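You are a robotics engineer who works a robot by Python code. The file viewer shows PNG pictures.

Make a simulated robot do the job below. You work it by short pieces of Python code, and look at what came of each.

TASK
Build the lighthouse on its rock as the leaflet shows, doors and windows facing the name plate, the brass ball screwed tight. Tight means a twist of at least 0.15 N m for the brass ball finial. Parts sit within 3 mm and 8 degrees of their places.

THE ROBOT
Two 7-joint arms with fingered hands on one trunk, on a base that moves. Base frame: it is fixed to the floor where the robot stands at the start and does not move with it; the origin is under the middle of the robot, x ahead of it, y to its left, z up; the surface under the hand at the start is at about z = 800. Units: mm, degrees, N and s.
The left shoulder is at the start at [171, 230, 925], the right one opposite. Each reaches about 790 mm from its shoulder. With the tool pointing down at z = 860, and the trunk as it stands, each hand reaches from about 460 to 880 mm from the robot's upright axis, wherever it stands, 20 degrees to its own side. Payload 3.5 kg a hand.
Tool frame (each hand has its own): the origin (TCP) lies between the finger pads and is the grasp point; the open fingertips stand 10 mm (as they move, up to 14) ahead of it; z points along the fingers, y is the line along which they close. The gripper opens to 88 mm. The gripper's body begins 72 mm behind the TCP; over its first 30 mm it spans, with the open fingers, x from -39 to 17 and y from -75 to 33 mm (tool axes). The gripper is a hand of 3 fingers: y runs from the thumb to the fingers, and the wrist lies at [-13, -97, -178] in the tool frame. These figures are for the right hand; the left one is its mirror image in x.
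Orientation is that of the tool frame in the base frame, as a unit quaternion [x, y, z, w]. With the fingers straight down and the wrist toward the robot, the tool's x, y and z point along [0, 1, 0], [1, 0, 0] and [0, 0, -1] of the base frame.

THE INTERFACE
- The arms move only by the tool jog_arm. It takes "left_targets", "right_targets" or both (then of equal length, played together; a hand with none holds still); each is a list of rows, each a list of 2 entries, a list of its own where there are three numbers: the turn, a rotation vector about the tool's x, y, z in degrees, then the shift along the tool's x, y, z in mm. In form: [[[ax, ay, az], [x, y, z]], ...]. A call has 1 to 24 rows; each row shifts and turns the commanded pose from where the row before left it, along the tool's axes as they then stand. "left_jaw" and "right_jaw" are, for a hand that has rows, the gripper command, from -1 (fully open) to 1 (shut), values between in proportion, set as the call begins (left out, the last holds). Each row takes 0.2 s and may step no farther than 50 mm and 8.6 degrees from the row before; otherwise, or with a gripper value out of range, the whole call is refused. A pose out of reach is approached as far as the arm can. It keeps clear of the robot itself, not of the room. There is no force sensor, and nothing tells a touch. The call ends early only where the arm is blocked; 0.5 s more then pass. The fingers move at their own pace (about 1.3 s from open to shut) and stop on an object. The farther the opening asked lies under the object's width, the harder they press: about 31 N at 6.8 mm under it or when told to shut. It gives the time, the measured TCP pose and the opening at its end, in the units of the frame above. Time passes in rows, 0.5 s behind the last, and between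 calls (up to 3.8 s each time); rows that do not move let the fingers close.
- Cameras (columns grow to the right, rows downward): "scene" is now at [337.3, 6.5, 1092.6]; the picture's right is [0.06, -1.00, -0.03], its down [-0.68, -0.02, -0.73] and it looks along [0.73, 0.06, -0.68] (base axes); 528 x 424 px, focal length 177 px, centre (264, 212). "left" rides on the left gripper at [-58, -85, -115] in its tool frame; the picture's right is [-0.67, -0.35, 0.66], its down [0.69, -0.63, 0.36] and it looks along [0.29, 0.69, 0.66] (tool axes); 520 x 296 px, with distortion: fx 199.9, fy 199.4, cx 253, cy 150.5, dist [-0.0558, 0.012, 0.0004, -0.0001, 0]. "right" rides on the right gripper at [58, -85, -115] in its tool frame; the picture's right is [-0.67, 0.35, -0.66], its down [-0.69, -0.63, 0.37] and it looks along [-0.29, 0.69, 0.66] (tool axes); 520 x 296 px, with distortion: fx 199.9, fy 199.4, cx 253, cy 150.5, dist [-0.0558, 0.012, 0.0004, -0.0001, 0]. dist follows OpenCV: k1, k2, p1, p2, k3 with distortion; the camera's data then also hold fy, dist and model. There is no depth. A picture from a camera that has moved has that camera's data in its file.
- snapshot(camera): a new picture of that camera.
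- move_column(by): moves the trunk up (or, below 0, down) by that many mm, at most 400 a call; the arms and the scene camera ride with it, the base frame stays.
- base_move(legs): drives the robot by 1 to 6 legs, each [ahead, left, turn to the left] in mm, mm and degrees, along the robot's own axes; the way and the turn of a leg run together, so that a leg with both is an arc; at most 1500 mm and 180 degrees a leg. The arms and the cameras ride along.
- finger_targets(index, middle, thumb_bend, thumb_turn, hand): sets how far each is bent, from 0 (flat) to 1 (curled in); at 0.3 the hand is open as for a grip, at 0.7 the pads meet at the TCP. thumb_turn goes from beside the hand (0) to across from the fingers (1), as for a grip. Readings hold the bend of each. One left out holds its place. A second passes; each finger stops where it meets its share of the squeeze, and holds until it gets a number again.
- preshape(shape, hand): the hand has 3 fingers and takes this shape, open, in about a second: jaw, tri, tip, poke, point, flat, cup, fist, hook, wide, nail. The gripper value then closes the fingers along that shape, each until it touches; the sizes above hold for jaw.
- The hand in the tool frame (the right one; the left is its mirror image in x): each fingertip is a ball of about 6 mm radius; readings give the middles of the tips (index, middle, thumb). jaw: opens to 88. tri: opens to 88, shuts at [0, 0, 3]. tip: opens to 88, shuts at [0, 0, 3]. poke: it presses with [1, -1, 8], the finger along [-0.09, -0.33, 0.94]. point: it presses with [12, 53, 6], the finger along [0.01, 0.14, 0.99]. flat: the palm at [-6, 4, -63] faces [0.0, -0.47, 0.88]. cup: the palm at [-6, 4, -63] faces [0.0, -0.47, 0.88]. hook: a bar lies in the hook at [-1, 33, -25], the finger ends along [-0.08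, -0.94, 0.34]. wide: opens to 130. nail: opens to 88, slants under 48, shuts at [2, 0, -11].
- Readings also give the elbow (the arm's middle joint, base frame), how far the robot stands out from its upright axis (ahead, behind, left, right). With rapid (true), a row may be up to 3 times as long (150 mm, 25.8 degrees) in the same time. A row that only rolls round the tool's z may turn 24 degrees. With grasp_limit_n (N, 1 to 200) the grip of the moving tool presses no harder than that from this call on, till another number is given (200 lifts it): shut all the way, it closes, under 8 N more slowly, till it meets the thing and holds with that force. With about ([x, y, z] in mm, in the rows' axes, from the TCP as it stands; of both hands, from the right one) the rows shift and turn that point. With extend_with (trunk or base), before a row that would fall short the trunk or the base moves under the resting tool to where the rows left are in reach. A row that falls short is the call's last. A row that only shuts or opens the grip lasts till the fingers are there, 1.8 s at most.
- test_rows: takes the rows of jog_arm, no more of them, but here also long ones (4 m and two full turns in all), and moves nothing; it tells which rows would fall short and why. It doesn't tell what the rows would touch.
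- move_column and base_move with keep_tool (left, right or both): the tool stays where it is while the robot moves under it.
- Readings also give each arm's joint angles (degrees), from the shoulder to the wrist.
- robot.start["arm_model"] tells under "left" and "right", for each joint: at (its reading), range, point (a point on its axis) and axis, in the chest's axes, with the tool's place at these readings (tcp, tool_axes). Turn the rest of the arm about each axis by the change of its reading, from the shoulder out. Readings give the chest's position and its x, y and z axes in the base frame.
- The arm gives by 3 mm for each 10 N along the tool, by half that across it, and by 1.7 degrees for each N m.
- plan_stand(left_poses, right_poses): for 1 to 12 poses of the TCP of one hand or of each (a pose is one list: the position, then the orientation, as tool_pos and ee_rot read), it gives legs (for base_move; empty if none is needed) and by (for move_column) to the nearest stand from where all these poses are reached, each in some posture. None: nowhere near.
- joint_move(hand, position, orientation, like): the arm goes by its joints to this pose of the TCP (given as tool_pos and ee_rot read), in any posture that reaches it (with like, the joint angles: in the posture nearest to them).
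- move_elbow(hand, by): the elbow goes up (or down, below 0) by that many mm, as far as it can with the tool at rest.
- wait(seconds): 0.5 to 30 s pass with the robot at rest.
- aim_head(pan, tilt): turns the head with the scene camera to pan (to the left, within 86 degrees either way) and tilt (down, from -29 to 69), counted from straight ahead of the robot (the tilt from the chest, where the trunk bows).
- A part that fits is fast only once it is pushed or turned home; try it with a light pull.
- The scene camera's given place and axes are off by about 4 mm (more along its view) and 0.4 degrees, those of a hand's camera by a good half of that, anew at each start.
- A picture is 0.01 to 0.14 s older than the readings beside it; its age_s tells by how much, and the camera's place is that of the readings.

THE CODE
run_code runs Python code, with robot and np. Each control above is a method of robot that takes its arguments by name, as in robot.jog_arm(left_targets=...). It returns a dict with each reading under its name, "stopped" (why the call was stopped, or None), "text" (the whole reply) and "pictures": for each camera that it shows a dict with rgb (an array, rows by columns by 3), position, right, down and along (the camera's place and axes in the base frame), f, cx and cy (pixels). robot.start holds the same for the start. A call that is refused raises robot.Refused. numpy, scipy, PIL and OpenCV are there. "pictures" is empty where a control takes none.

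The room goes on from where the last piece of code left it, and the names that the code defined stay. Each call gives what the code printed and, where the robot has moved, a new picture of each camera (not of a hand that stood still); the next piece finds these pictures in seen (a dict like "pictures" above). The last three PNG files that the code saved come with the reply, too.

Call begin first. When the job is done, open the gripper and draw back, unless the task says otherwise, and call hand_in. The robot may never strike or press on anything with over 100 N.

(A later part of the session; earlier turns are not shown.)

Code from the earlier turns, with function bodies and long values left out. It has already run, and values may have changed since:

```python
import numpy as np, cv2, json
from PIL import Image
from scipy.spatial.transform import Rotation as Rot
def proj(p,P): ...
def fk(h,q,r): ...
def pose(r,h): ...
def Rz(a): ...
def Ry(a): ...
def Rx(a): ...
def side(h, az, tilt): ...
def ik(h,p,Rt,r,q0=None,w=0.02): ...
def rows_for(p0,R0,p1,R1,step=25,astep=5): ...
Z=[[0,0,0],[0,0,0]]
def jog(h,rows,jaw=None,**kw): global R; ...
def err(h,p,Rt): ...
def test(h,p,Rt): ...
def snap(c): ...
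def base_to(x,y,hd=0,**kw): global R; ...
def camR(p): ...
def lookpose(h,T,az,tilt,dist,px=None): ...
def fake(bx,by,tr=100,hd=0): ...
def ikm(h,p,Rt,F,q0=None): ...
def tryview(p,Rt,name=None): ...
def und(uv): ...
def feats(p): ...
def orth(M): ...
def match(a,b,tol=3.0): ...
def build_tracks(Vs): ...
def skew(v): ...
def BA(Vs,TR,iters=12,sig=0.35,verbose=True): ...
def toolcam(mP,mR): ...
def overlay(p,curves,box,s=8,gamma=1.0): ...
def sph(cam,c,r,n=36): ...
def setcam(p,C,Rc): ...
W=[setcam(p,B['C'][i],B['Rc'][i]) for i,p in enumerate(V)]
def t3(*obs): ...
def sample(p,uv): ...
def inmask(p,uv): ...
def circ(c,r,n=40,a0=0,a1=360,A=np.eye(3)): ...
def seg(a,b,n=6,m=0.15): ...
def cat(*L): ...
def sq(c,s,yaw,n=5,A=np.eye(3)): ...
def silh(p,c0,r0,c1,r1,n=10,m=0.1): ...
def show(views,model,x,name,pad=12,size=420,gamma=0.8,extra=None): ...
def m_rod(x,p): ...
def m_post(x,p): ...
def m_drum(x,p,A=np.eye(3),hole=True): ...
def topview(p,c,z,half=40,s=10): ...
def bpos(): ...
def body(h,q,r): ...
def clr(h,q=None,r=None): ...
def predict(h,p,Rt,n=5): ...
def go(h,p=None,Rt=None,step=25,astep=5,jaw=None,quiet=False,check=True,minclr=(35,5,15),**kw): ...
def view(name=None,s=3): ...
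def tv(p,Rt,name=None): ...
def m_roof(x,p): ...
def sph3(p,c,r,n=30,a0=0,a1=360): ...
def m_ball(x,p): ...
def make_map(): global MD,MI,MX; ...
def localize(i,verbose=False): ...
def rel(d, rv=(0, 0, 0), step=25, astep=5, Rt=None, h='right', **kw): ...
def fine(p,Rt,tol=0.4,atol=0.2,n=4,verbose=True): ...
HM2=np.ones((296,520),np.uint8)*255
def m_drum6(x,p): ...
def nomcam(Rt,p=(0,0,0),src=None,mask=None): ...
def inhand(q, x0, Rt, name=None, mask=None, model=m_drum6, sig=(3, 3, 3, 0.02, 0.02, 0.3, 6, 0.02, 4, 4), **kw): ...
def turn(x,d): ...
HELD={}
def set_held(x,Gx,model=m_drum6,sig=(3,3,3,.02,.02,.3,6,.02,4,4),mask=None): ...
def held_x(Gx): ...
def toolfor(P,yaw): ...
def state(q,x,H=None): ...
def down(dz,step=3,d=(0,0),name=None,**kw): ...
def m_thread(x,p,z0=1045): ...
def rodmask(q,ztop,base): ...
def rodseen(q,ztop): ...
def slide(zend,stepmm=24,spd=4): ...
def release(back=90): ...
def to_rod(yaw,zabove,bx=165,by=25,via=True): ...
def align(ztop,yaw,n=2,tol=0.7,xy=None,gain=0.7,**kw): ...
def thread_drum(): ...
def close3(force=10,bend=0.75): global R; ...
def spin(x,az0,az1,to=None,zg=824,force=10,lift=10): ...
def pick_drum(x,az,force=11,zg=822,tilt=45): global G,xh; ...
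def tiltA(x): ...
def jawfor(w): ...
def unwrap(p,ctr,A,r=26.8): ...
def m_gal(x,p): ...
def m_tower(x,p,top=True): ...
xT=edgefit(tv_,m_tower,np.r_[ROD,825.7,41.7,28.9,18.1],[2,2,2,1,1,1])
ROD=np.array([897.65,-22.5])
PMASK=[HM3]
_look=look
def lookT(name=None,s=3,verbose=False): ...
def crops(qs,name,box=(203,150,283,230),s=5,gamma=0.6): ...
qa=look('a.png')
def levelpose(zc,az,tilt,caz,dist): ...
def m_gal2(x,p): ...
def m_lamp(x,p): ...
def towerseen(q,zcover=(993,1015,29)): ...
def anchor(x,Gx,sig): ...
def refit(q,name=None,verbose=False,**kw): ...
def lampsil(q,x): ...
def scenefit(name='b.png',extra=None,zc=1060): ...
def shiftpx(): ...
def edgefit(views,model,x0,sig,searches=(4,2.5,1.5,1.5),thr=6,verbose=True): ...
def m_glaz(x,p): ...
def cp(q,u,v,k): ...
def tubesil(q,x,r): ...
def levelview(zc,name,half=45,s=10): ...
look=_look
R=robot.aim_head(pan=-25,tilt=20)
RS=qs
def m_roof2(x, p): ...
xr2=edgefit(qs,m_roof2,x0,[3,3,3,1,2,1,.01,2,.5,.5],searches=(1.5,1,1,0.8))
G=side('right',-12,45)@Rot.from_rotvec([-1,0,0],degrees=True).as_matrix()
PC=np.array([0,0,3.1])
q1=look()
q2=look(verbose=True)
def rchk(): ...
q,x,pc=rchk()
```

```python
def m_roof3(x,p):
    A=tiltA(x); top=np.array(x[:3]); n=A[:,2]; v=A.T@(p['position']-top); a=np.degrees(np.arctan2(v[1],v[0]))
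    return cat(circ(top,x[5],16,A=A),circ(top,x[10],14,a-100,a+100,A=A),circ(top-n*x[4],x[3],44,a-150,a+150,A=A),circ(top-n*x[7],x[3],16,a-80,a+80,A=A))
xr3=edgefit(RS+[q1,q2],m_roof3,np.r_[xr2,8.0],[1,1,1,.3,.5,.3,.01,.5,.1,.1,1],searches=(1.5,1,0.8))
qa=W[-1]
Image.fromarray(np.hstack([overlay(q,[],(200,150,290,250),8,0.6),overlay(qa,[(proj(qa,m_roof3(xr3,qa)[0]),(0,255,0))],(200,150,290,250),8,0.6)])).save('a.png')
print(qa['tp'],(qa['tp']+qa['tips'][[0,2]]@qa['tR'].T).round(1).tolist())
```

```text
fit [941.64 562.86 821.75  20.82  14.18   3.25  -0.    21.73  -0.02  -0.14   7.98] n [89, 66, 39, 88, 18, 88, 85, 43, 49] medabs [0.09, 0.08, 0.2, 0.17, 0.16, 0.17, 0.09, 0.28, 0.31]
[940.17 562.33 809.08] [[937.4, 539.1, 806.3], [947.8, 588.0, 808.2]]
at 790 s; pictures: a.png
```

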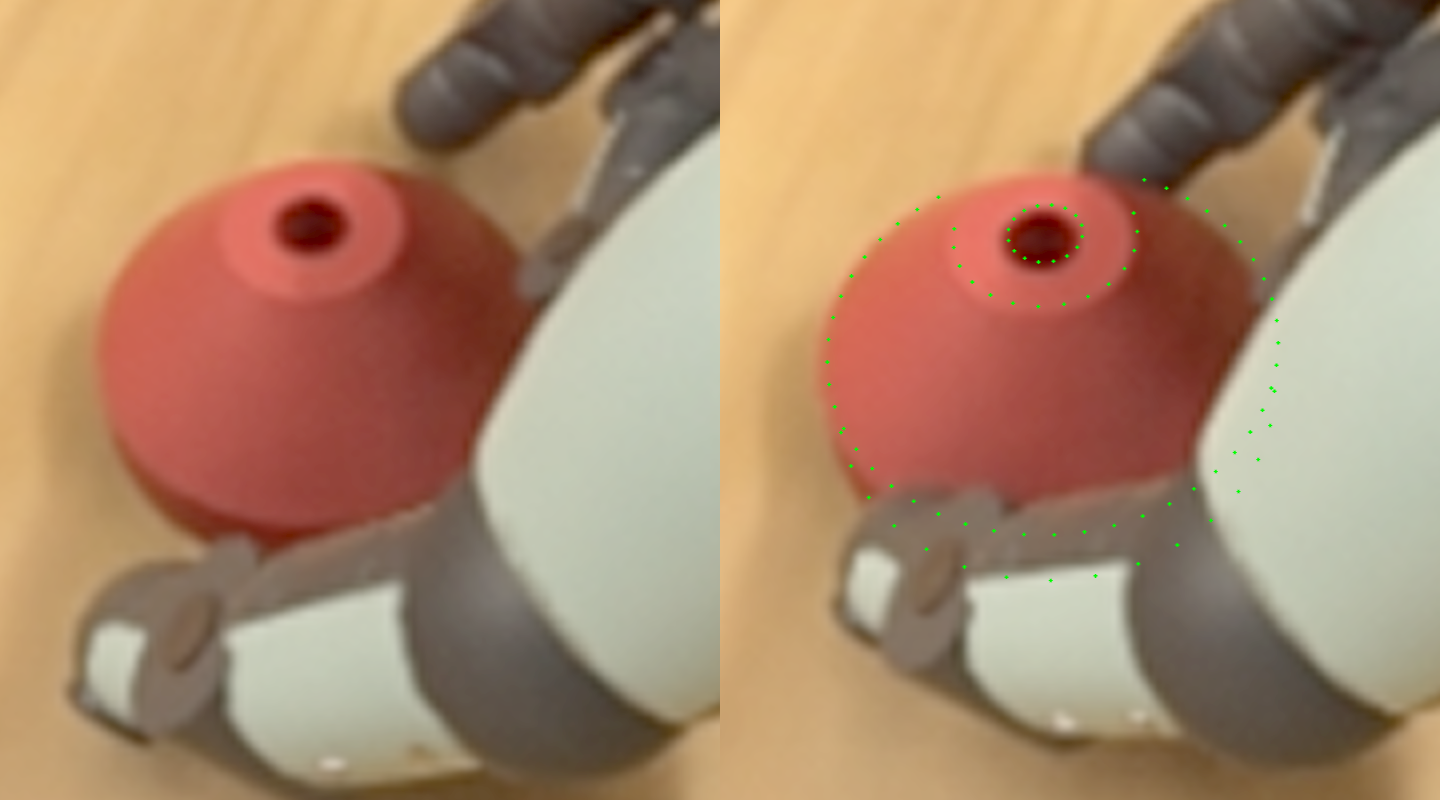

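```python
HM8=HM2.copy()
poly=np.array([[214,218],[219,211],[226,210],[236,210],[240,212],[259,208],[259,204],[265,188],[270,180],[262,174],[253,175],[244,171],[247,160],[275,135],[312,111],[345,120],[400,150],[440,170],[520,135],[520,296],[210,296],[212,235]])
HM8=np.full_like(HM2,HM2.max()); cv2.fillPoly(HM8,[poly],0)
sigR=[2,2,.15,.02,.02,.05,.01,.02,2,2,.05]
qa['mask']=HM8
xa=edgefit([qa],m_roof3,xr3,[2,2,.1,.02,.02,.05,.01,.02,.3,.3,.05],searches=(2,1.5,1))
Ga=qa['tR']; xa_h=xa.copy(); xa_h[:3]-=qa['tp']
qs=[qa]
for dz in(5,15):
    rel([0,0,dz],step=2.5,Rt=Ga); q=look(); qs.append(q)
    x=inhand(q,xa_h,Ga,mask=HM8,model=m_roof3,sig=[2,2,1,.02,.02,.05,.01,.02,4,4,.05],searches=(2.5,1.5,1)); print(q['tp'],R['right_gripper_width'],R['right_fingertips'])
print(xa_h)
crops(qs,'a.png',(200,150,290,250),6)
```

```text
fit [941.93 563.76 821.78  20.82  14.18   3.28  -0.    21.73   0.    -0.64   7.99] n [52] medabs [0.07]
fit [ 1.91  1.65 12.23 20.82 14.18  3.29 -0.   21.73  0.11 -0.12  7.99] n [52] medabs [0.02]
[940.61 562.8  813.74] 35.6 [[-0.4, 22.7, 4.5], [-7.2, -3.6, -47.2], [1.0, -27.7, 3.4]]
fit [ 1.91  1.68 12.19 20.82 14.18  3.3  -0.   21.73  0.19 -0.12  7.99] n [51] medabs [0.05]
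[939.84 563.63 829.57] 35.6 [[-0.4, 22.7, 4.5], [-6.6, -2.8, -46.2], [1.0, -27.7, 3.4]]
[ 1.77  1.44 12.7  20.82 14.18  3.28 -0.   21.73  0.   -0.64  7.99]
at 793 s; pictures: scene, right, a.png
```

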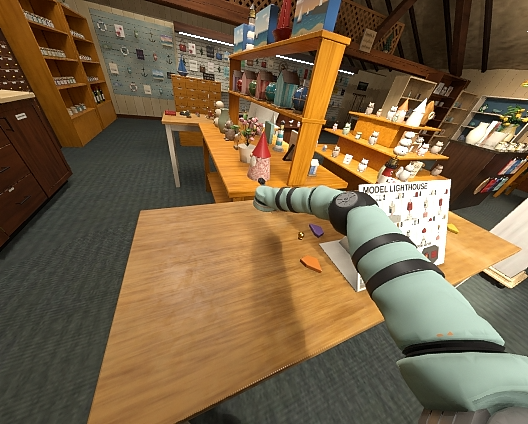

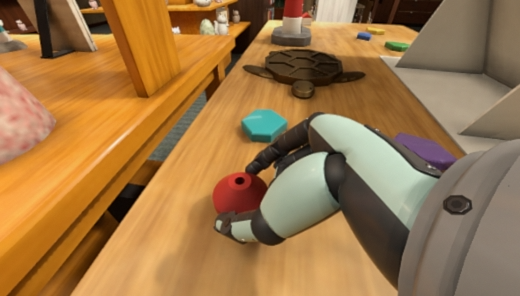

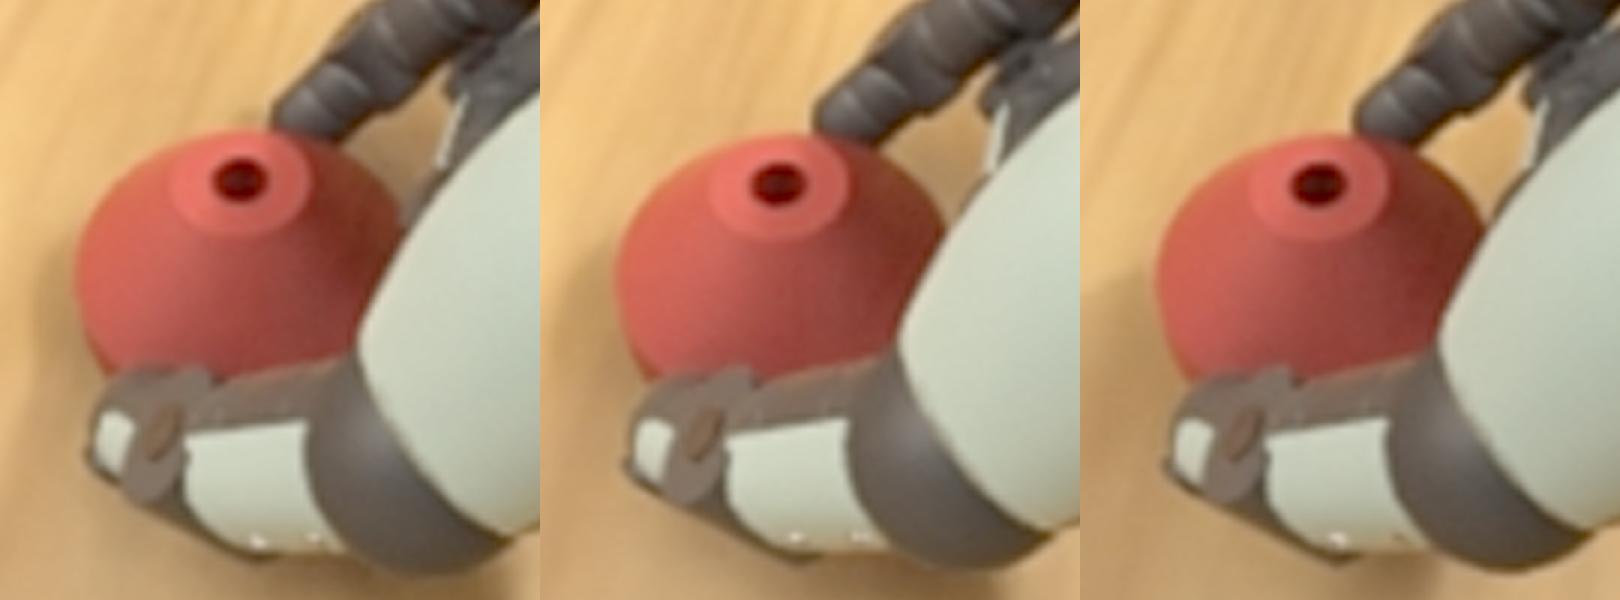

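```python
sigR=[2,2,.3,.02,.02,.05,.01,.02,4,4,.05]
HELD.update(model=m_roof3,mask=HM8); anchor(x,Ga,sigR); x_first=x.copy()
R=robot.wait(seconds=4)
q=look(); x=inhand(q,x_first,Ga,mask=HM8,model=m_roof3,sig=sigR,searches=(2.5,1.5,1))
assert np.linalg.norm(x[:3]-x_first[:3])<0.5
go('right',[915,590,880],G,step=10)
go('right',[790,700,1080],G,step=20)
q=look(); x=inhand(q,x_first,Ga,mask=HM8,model=m_roof3,sig=sigR,searches=(2.5,1.5,1))
go('right',bpos()+[540,-200,1180],side('right',15,45),step=20,astep=4)
q=look(); x=inhand(q,x_first,Ga,'a.png',mask=HM8,model=m_roof3,sig=sigR,searches=(2.5,1.5,1))
```

```text
fit [ 1.9   1.65 12.14 20.82 14.18  3.31 -0.   21.73  0.07 -0.19  8.  ] n [52] medabs [0.02]
right at [914.8 588.9 880.4] err [-0.2 -1.1  0.4] [0.1, -0.3, -0.1] w 35.6 clr [ 74. 616. 104.] J [117, 55, -120, 70, -143, 86, -35]
right at [ 789.   700.2 1078.4] err [-1.   0.2 -1.6] [0.2, 0.1, 0.1] w 38.1 clr [192. 743. 188.] J [154, 60, -125, 99, -137, 116, -47]
fit [ 2.09  1.52 12.33 20.82 14.18  3.31 -0.   21.73 -0.61 -0.9   8.01] n [47] medabs [0.04]
right at [ 707.1  779.8 1180.3] err [ 1.  -0.1  0.3] [-0.4, 0.2, -0.2] w 37.1 clr [266. 743. 193.] J [163, 71, -106, 113, -138, 120, -69]
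fit [ 2.2   1.77 12.22 20.82 14.18  3.3  -0.   21.73 -0.94 -0.82  8.  ] n [51] medabs [0.09]
at 804 s; pictures: scene, right, a.png
```

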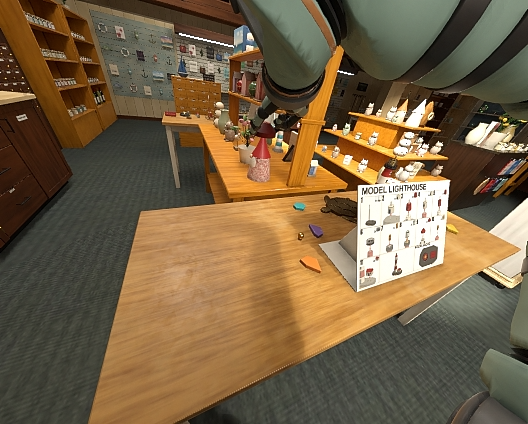

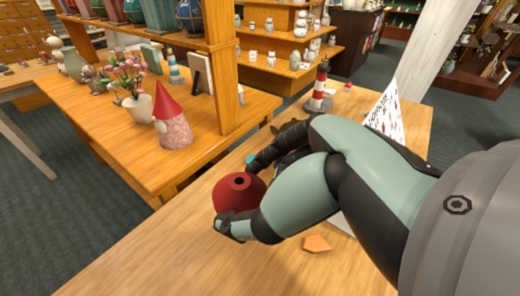

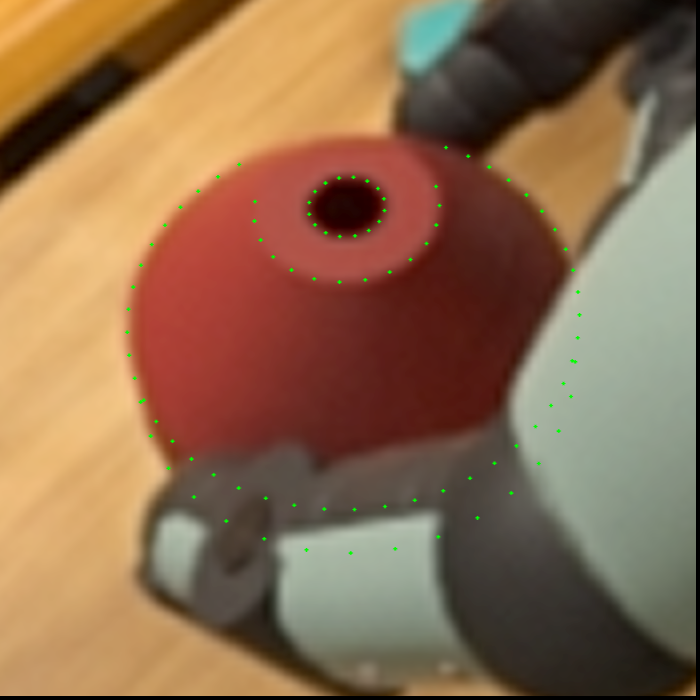

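```python
base_to(110,980)
base_to(110,40)
print(R['right_gripper_width'])
base_to(160,25)
R=robot.aim_head(pan=-5,tilt=10)
q=look(); x=inhand(q,x_first,Ga,'a.png',mask=HM8,model=m_roof3,sig=sigR,searches=(2.5,1.5,1))
```

```text
base [111.6, 975.0, 0.2] stopped None dt 1.5
base [100.7, 57.2, -0.5] stopped None dt 5.2
37.1
base [162.0, 23.4, 0.2] stopped None dt 1.6
fit [ 2.17  1.78 12.28 20.82 14.18  3.32 -0.   21.73 -0.84 -0.76  8.  ] n [50] medabs [0.03]
at 813 s; pictures: scene, right, left, a.png
```

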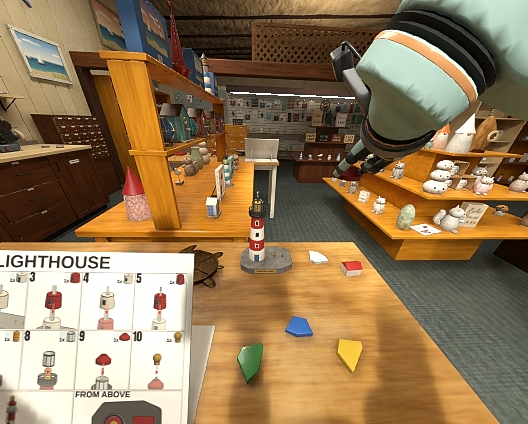

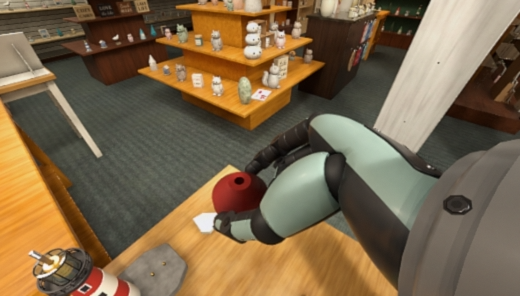

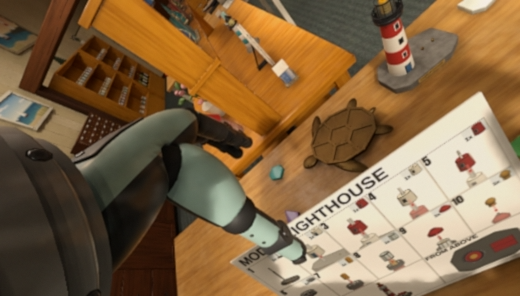

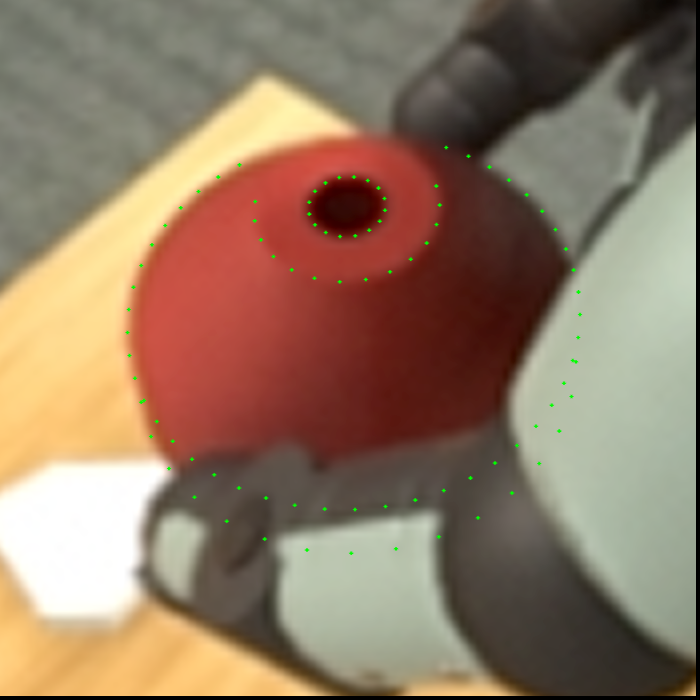

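```python
anchor(x,Ga,sigR)
c=nomcam(Ga,src=W[-1]); P=np.vstack([circ(x[:3],9.5,24)[0],circ(x[:3]-[0,0,14],22.5,24)[0],circ(x[:3]-[0,0,22],22.5,24)[0]])
m=HM8.copy(); cv2.fillConvexPoly(m,cv2.convexHull(proj(c,P).round().astype(np.int32)),0); PMASK[0]=m
YR=34; KW=dict(searches=(2,1.5,1))
p,Rt=toolfor(np.r_[ROD,1104],YR)
go('right',p+[-60,-40,30],Rt,step=20); go('right',p+[0,0,12],Rt,step=12); go('right',p,Rt,step=6)
look=lookT
q,x=align(1103,YR,n=2,tol=0.4,**KW); print(q['toff'])
qq=dict(q); show([qq],lambda x,p:m_tower(x,p,False),xT,'a.png',size=800,pad=30,extra=m_roof3(np.r_[q['tp']+x[:3],x[3:]],q)[0])
def roofsil(s):
    xx=np.r_[W[-1]['tp']+held_x(W[-1]['tR'])[:3],xr3[3:]]; top=xx[:3]
    return np.vstack([silh(s,top-[0,0,21.75],20.8,top-[0,0,14.2],20.8,4,0)[0],silh(s,top-[0,0,14.2],20.8,top,8,6,0)[0]])
```

```text
right at [ 837.1  -65.  1121.3] err [ 0.49  0.13 -0.43] [-0.3, -0.3, -0.1] w 36.3 clr [161. 150. 188.] J [144, 47, -101, 84, -138, 103, -64]
right at [ 897.6  -27.  1102.6] err [ 0.99 -1.87 -1.13] [0.1, 0.1, 0.2] w 37.1 clr [151.  87. 186.] J [138, 34, -100, 62, -137, 97, -68]
right at [ 897.2  -23.4 1092.7] err [0.59 1.73 0.97] [0.1, 0.1, -0.3] w 35.1 clr [141.  80. 186.] J [137, 34, -100, 63, -137, 97, -66]
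v297 top [-0.18 -0.11] bot [-0.27  0.57] ztop 1104.4 yaw 33.8 tilt [1.78 0.25] | hand c [ 9.66 -1.39 -7.76] tcp [ 896.55  -24.41 1092.09]
v298 top [-0.62  0.59] bot [-0.7   0.87] ztop 1103.1 yaw 34.2 tilt [0.74 0.21] | hand c [ 9.69 -1.46 -7.79] tcp [ 896.2   -24.03 1090.74]
v299 top [ 0.21 -0.3 ] bot [ 0.15 -0.12] ztop 1102.4 yaw 33.8 tilt [0.48 0.17] | hand c [ 9.66 -1.39 -7.73] tcp [ 896.95  -24.91 1090.16]
[0. 0.]
at 820 s; pictures: scene, right, a.png
```

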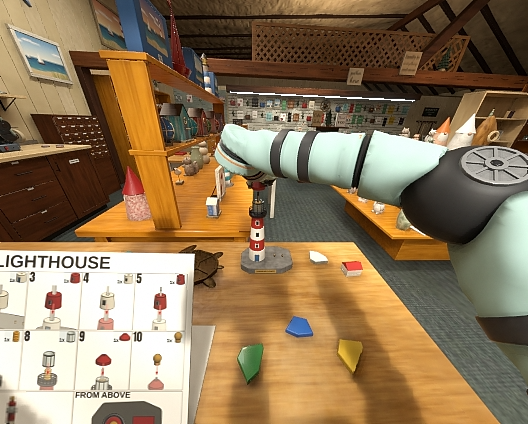

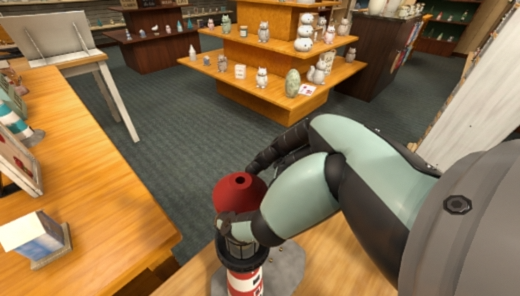

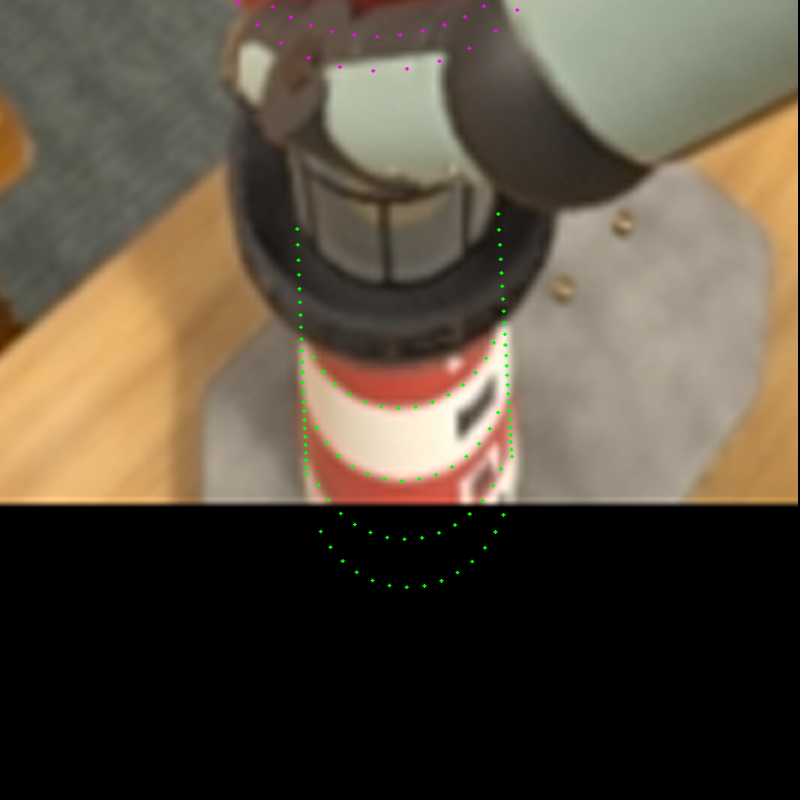

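```python
poly=np.array([[212,218],[219,209],[226,208],[236,208],[259,204],[265,188],[262,174],[244,171],[247,160],[275,135],[312,109],[345,118],[400,148],[440,168],[520,133],[520,296],[398,296],[342,215],[302,237],[288,246],[276,250],[262,251],[253,245],[243,249],[227,243],[216,237],[211,228]])
m=np.full_like(HM2,HM2.max()); cv2.fillPoly(m,[poly],0); cv2.fillConvexPoly(m,cv2.convexHull(proj(c,P).round().astype(np.int32)),0); PMASK[0]=m
for k in range(3):
    q=look(); x=refit(q,**KW); state(q,x); print(q['toff'])
s=scenefit('b.png',extra=roofsil,zc=1070)
```

```text
v300 top [ 0.15 -0.43] bot [ 0.08 -0.24] ztop 1102.4 yaw 33.8 tilt [0.49 0.18] | hand c [ 9.64 -1.37 -7.71] tcp [ 896.88  -25.02 1090.19]
[0.01 0.08]
v301 top [ 0.17 -0.29] bot [ 0.05 -0.09] ztop 1102.4 yaw 33.8 tilt [0.55 0.33] | hand c [ 9.73 -1.49 -7.82] tcp [ 896.96  -24.99 1090.01]
[-0.01  0.02]
v302 top [ 0.22 -0.38] bot [ 0.15 -0.18] ztop 1102.3 yaw 33.8 tilt [0.52 0.18] | hand c [ 9.67 -1.4  -7.73] tcp [ 896.96  -25.   1090.03]
[-0.09  0.25]
at 820 s; pictures: b.png
```

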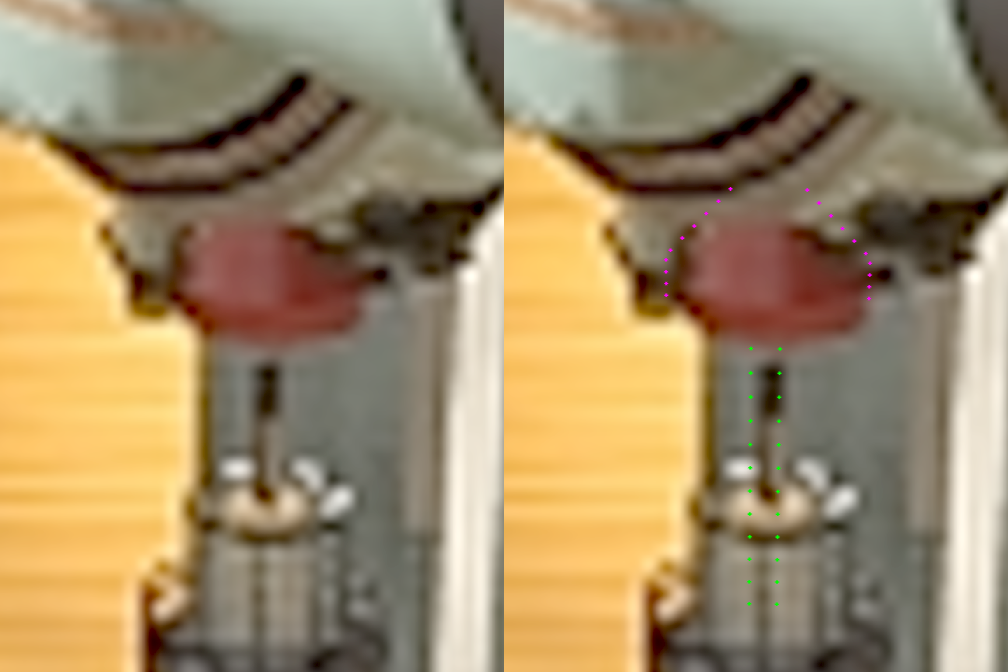

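```python
q,x=down(8,step=2.5,d=(-0.1,0.15),**KW); print(q['toff'])
q,x=align(1093.5,YR,n=2,tol=0.35,**KW); print(q['toff'])
```

```text
v303 top [-0.08  0.29] bot [-0.24  0.37] ztop 1095.5 yaw 33.8 tilt [0.22 0.42] | hand c [ 9.65 -1.39 -7.74] tcp [ 896.68  -24.39 1083.26]
[-0.08 -0.8 ]
v304 top [0.01 0.37] bot [-0.05  0.43] ztop 1095.4 yaw 33.8 tilt [0.16 0.17] | hand c [ 9.64 -1.38 -7.71] tcp [ 896.76  -24.3  1083.19]
v305 top [-0.17  0.03] bot [-0.25  0.09] ztop 1093.4 yaw 33.8 tilt [0.16 0.21] | hand c [ 9.63 -1.35 -7.7 ] tcp [ 896.55  -24.6  1081.24]
[0.19 0.05]
at 822 s; pictures: scene, right
```

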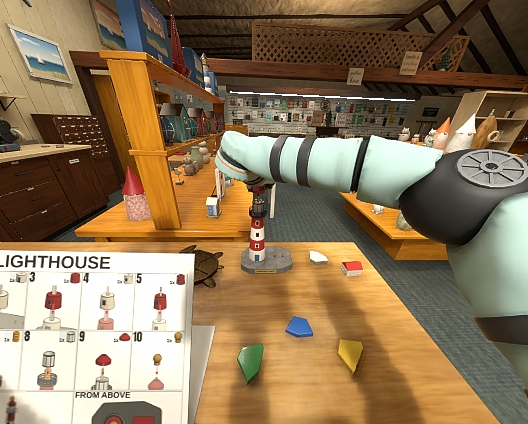

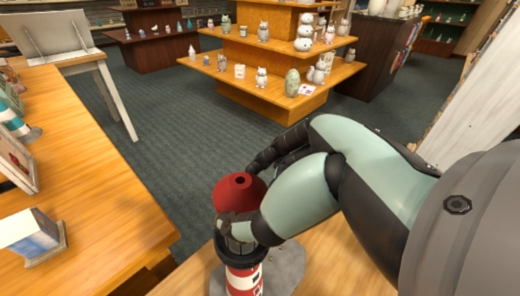

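```python
ref=np.zeros(2); ref=shiftpx()
qs=[q]
for k in range(5):
    A=tiltA(x); bot=q['tp']+x[:3]-A[:,2]*x[7]
    q,x=down(2,step=2,d=np.clip(-0.5*(bot[:2]-ROD),-.3,.3),**KW); qs.append(q); sp_=shiftpx(); print('   shift',sp_)
    if np.linalg.norm(sp_)>0.9 or np.hypot(*x[8:10])>2.5: break
crops(qs,'a.png',(200,155,290,255),4)
```

```text
v306 top [ 0.24 -0.83] bot [ 0.3  -0.77] ztop 1092.3 yaw 34.2 tilt [ 0.15 -0.15] | hand c [ 9.63 -1.37 -7.7 ] tcp [ 897.09  -25.49 1080.11]
   shift [0.   0.02]
v307 top [-0.35 -0.27] bot [-0.34 -0.24] ztop 1089.0 yaw 34.1 tilt [ 0.09 -0.05] | hand c [ 9.65 -1.37 -7.72] tcp [ 896.45  -24.96 1076.79]
   shift [-0.01  0.  ]
v308 top [-0.27 -0.4 ] bot [-0.25 -0.36] ztop 1087.6 yaw 34.0 tilt [ 0.11 -0.06] | hand c [ 9.62 -1.35 -7.73] tcp [ 896.55  -25.06 1075.36]
   shift [0.04 0.  ]
v309 top [-0.35  0.56] bot [-0.31  0.54] ztop 1086.1 yaw 34.1 tilt [-0.06 -0.12] | hand c [ 9.63 -1.37 -7.71] tcp [ 896.45  -24.13 1073.87]
   shift [-0.    0.02]
v310 top [0.59 1.44] bot [0.11 0.64] ztop 1083.6 yaw 34.1 tilt [-2.12  1.26] | hand c [10.04 -1.89 -7.5 ] tcp [ 897.18  -23.89 1071.29]
   shift [-0.88  0.27]
at 826 s; pictures: scene, right, a.png
```

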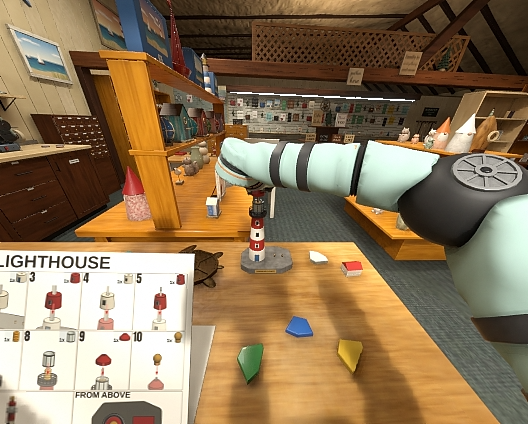

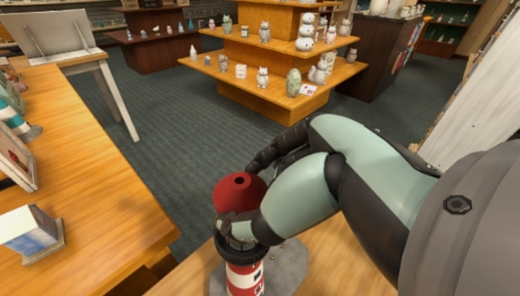

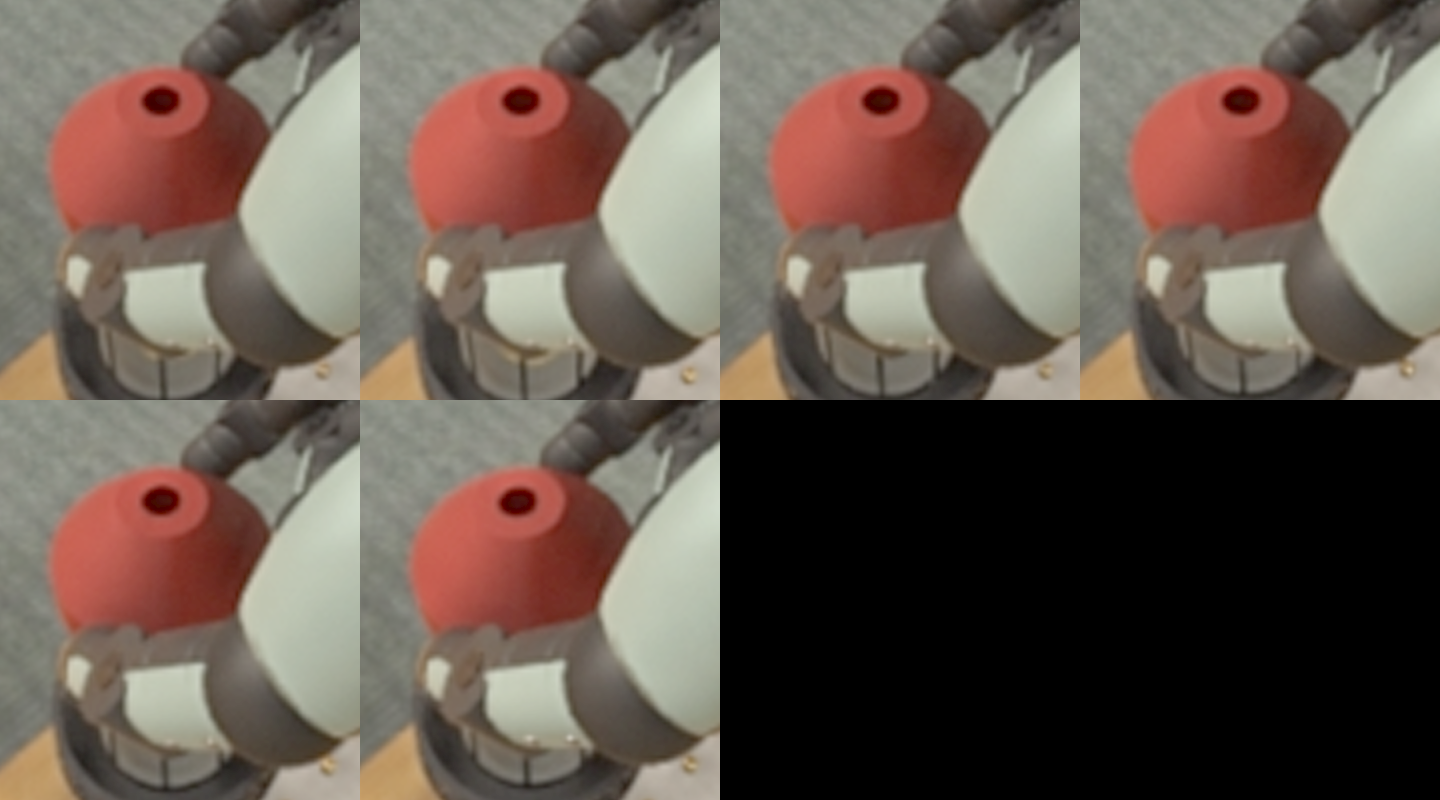

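```python
q,x=down(0,step=2,d=(-0.4,-0.8),**KW); print('   shift',shiftpx(),R['right_fingertips'],q['toff'])
q,x=down(1,step=2,d=(0,0),**KW); print('   shift',shiftpx(),R['right_fingertips'],q['toff'])
s=scenefit('b.png',extra=roofsil,zc=1070)
```

```text
v311 top [-0.45  0.62] bot [-0.4  0.1] ztop 1083.5 yaw 34.1 tilt [-1.38 -0.14] | hand c [ 9.7  -2.14 -7.71] tcp [ 896.59  -24.8  1071.24]
   shift [-0.5   0.77] [[0.6, 23.4, 3.3], [-5.1, -2.3, -45.5], [1.5, -27.1, 2.3]] [0.23 0.45]
v312 top [-0.17 -0.28] bot [ 0.09 -0.83] ztop 1082.2 yaw 34.1 tilt [-1.46 -0.7 ] | hand c [ 9.71 -2.12 -7.7 ] tcp [ 896.85  -25.68 1070.01]
   shift [-0.51  0.74] [[0.6, 23.4, 3.3], [-5.1, -2.3, -45.5], [1.5, -27.1, 2.3]] [0.24 0.33]
at 827 s; pictures: scene, b.png
```

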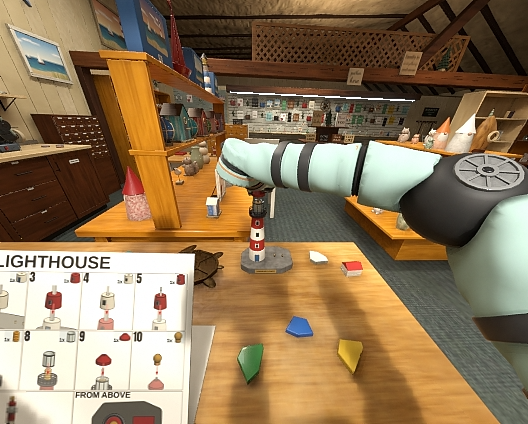

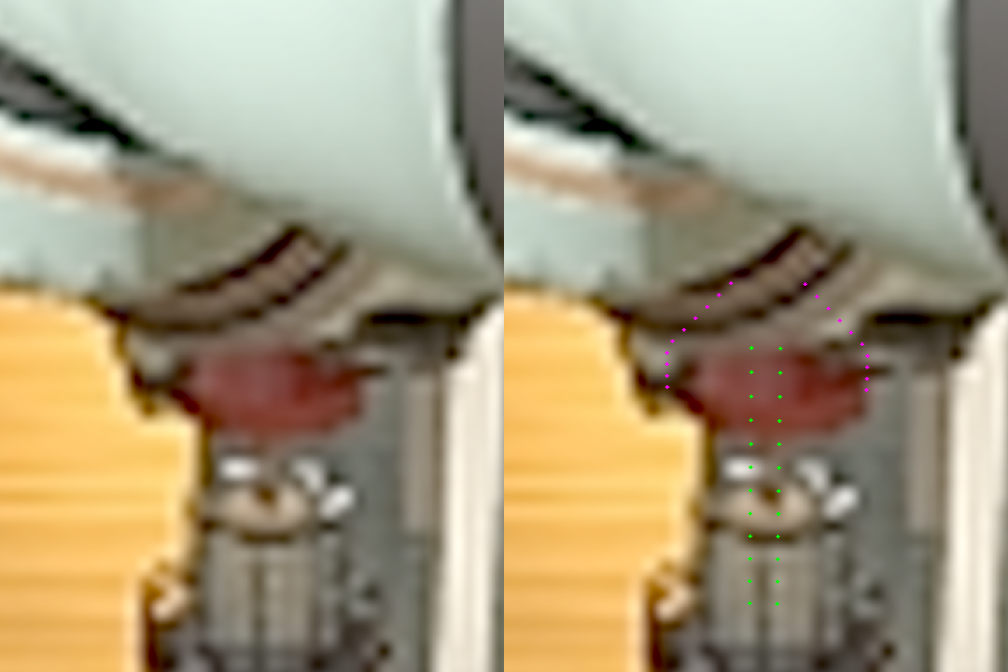

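```python
qs=[q]; last=shiftpx()
for k in range(6):
    A=tiltA(x); mid=q['tp']+x[:3]-A[:,2]*14
    q,x=down(2.5,step=2.5,d=np.clip(-0.4*(mid[:2]-ROD),-.3,.3),**KW); qs.append(q); sp_=shiftpx(); print('   shift',sp_)
    if sp_[1]<-0.8 or np.linalg.norm(sp_-last)>1.2 or np.hypot(*x[8:10])>3.5: break
    last=sp_
crops(qs,'a.png',(200,155,290,255),4)
```

```text
v313 top [-0.11  0.41] bot [ 0.22 -0.18] ztop 1078.8 yaw 34.1 tilt [-1.57 -0.85] | hand c [ 9.69 -2.08 -7.65] tcp [ 896.88  -24.97 1066.66]
   shift [-0.51  0.73]
v314 top [-0.55  0.9 ] bot [-0.27  0.36] ztop 1076.9 yaw 34.0 tilt [-1.44 -0.73] | hand c [ 9.72 -2.09 -7.8 ] tcp [ 896.53  -24.45 1064.62]
   shift [-0.41  0.67]
v315 top [-0.78  0.69] bot [-0.51  0.15] ztop 1074.5 yaw 34.1 tilt [-1.42 -0.72] | hand c [ 9.82 -2.09 -7.73] tcp [ 896.18  -24.72 1062.23]
   shift [-0.58  0.6 ]
v316 top [-0.52  0.45] bot [-0.27 -0.11] ztop 1072.8 yaw 34.1 tilt [-1.49 -0.65] | hand c [ 9.75 -2.27 -7.83] tcp [ 896.61  -25.08 1060.45]
   shift [-0.52  0.81]
v317 top [0.65 0.12] bot [ 0.66 -0.52] ztop 1068.7 yaw 34.1 tilt [-1.69 -0.01] | hand c [ 9.88 -2.29 -7.69] tcp [ 897.61  -25.5  1056.36]
   shift [-0.79  0.76]
v318 top [-0.    0.75] bot [0.47 0.09] ztop 1068.4 yaw 34.1 tilt [-1.76 -1.24] | hand c [ 9.82 -2.42 -7.72] tcp [ 897.07  -24.96 1056.1 ]
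   shift [-0.79  0.95]
at 831 s; pictures: scene, right, a.png
```

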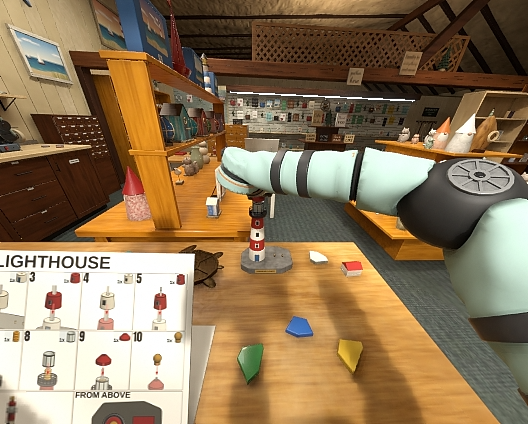

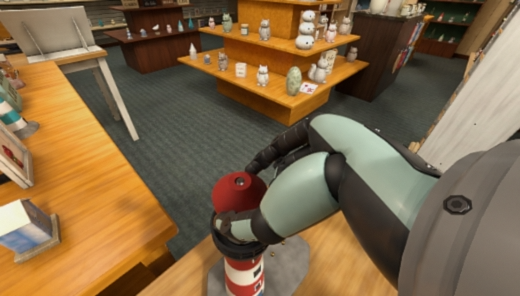

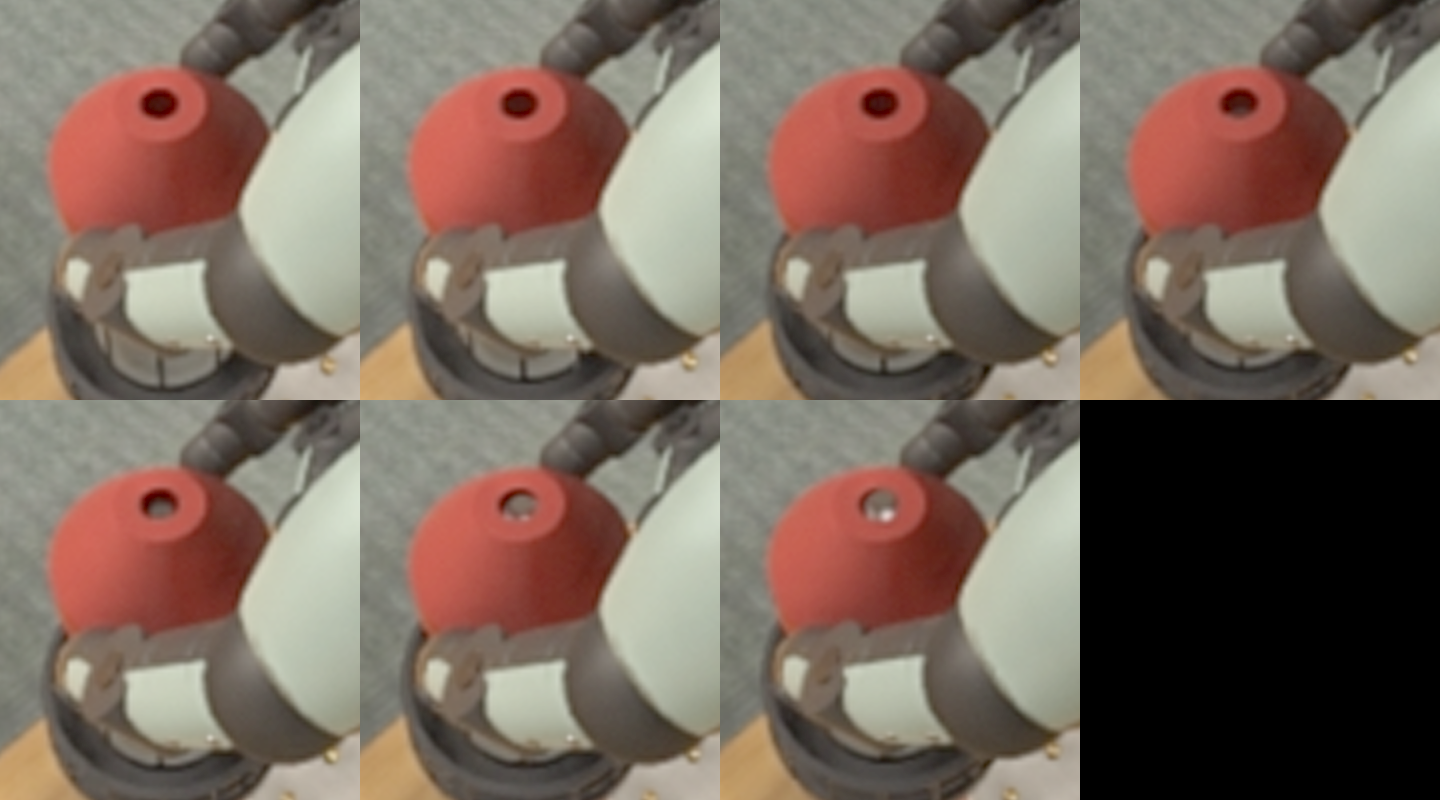

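```python
qs=[q]; last=shiftpx()
for k in range(5):
    A=tiltA(x); mid=q['tp']+x[:3]-A[:,2]*14
    q,x=down(2,step=2,d=np.clip(-0.4*(mid[:2]-ROD),-.3,.3),**KW); qs.append(q); sp_=shiftpx(); print('   shift',sp_,R['right_fingertips'][0::2],R['right_tool_pos'][2])
    if sp_[1]<last[1]-0.5 or np.linalg.norm(sp_-last)>1.2 or np.hypot(*x[8:10])>3.5: break
crops(qs,'a.png',(200,155,290,255),4)
```

```text
v319 top [-0.26  0.34] bot [ 0.11 -0.25] ztop 1065.9 yaw 34.1 tilt [-1.55 -1.  ] | hand c [ 9.95 -2.33 -7.64] tcp [ 896.63  -25.35 1053.57]
   shift [-0.93  0.77] [[0.6, 23.4, 3.3], [1.1, -26.2, 2.7]] 1053.9
v320 top [-0.49 -0.11] bot [-0.03 -0.52] ztop 1063.5 yaw 34.1 tilt [-1.06 -1.21] | hand c [ 9.9  -2.22 -7.61] tcp [ 896.39  -25.68 1051.2 ]
   shift [-0.84  0.71] [[0.6, 23.4, 3.3], [1.4, -27.1, 3.1]] 1051.5
v321 top [-0.62  0.32] bot [-0.46 -0.13] ztop 1061.1 yaw 34.1 tilt [-1.2  -0.42] | hand c [ 9.98 -2.18 -7.53] tcp [ 896.13  -25.27 1048.78]
   shift [-0.97  0.62] [[0.6, 23.4, 3.3], [1.4, -27.1, 3.1]] 1049.2
v322 top [-0.1  -0.49] bot [ 0.03 -0.54] ztop 1060.3 yaw 34.1 tilt [-0.13 -0.35] | hand c [10.24 -1.59 -7.49] tcp [ 896.25  -25.6  1047.86]
   shift [-0.93 -0.23] [[0.6, 23.4, 3.3], [1.5, -27.0, 2.8]] 1048.8
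at 834 s; pictures: scene, right, a.png
```

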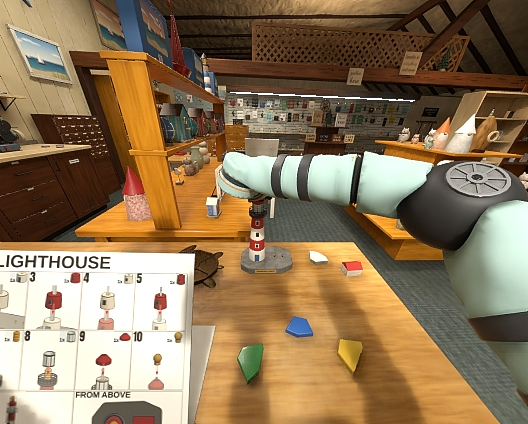

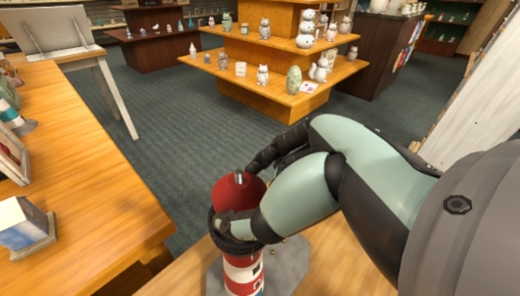

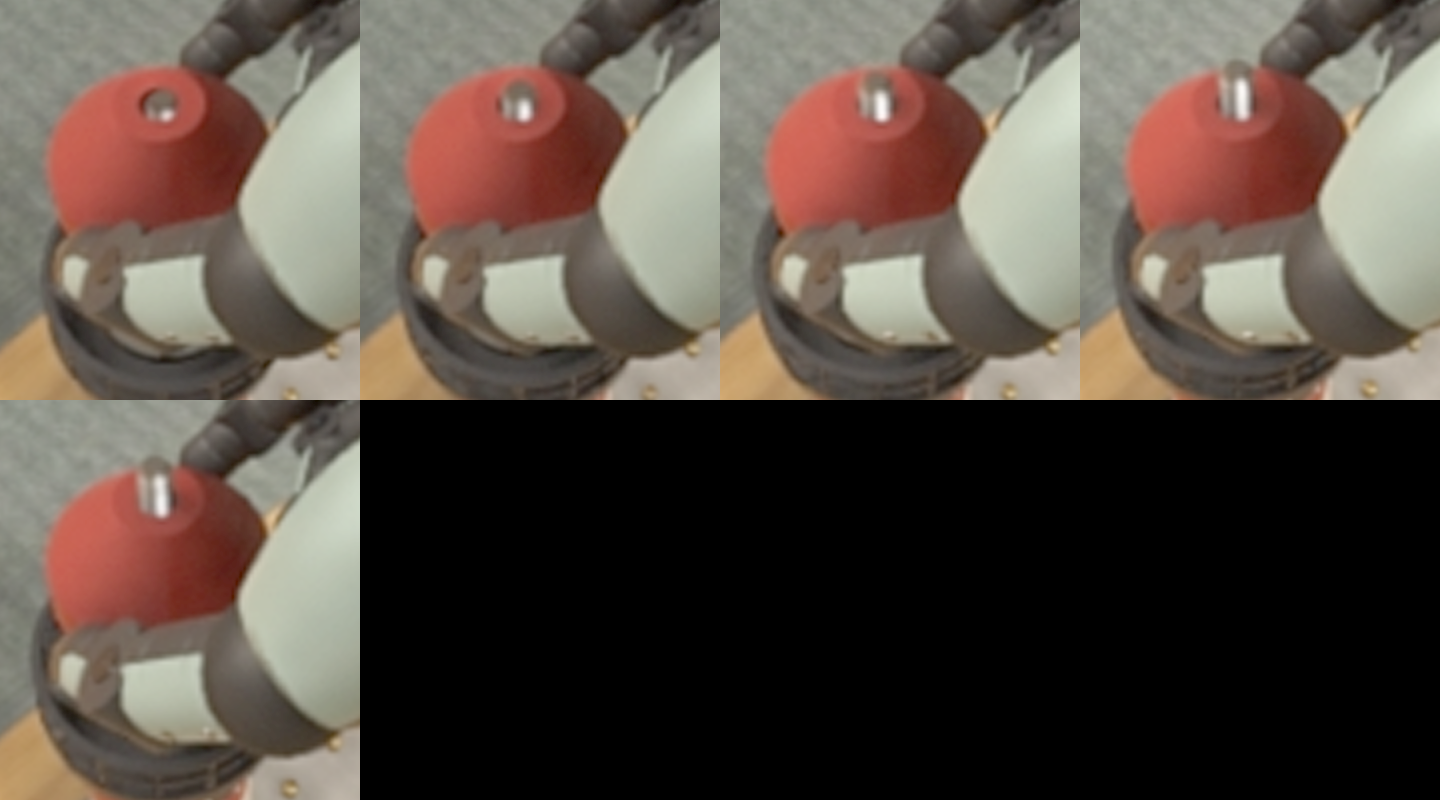

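```python
q,x=down(1,step=2,**KW); print('   shift',shiftpx(),R['right_tool_pos'][2]); qs=[q]
rel([0,0,1.2],Rt=q['tR'])
jog('right',[Z,Z],jaw=jawfor(60),grasp_limit_n=200); print(R['right_gripper_width'],R['right_fingertips'])
look=_look
qs.append(look())
jog('right',[[[0,0,0],[0,0,-6]]]*5); qs.append(look())
jog('right',[[[0,0,0],[0,0,-10]]]*5); qs.append(look())
crops(qs,'a.png',(190,150,290,280),4)
```

```text
v323 top [-0.04 -0.51] bot [ 0.29 -0.51] ztop 1060.0 yaw 34.0 tilt [ 0.   -0.87] | hand c [10.94 -1.51 -8.29] tcp [ 896.34  -25.55 1046.53]
   shift [-0.87 -1.27] 1046.7
60.8 [[-0.1, 36.0, 3.5], [-7.4, -2.9, -39.5], [-0.5, -37.0, 3.5]]
at 840 s; pictures: scene, right, a.png
```

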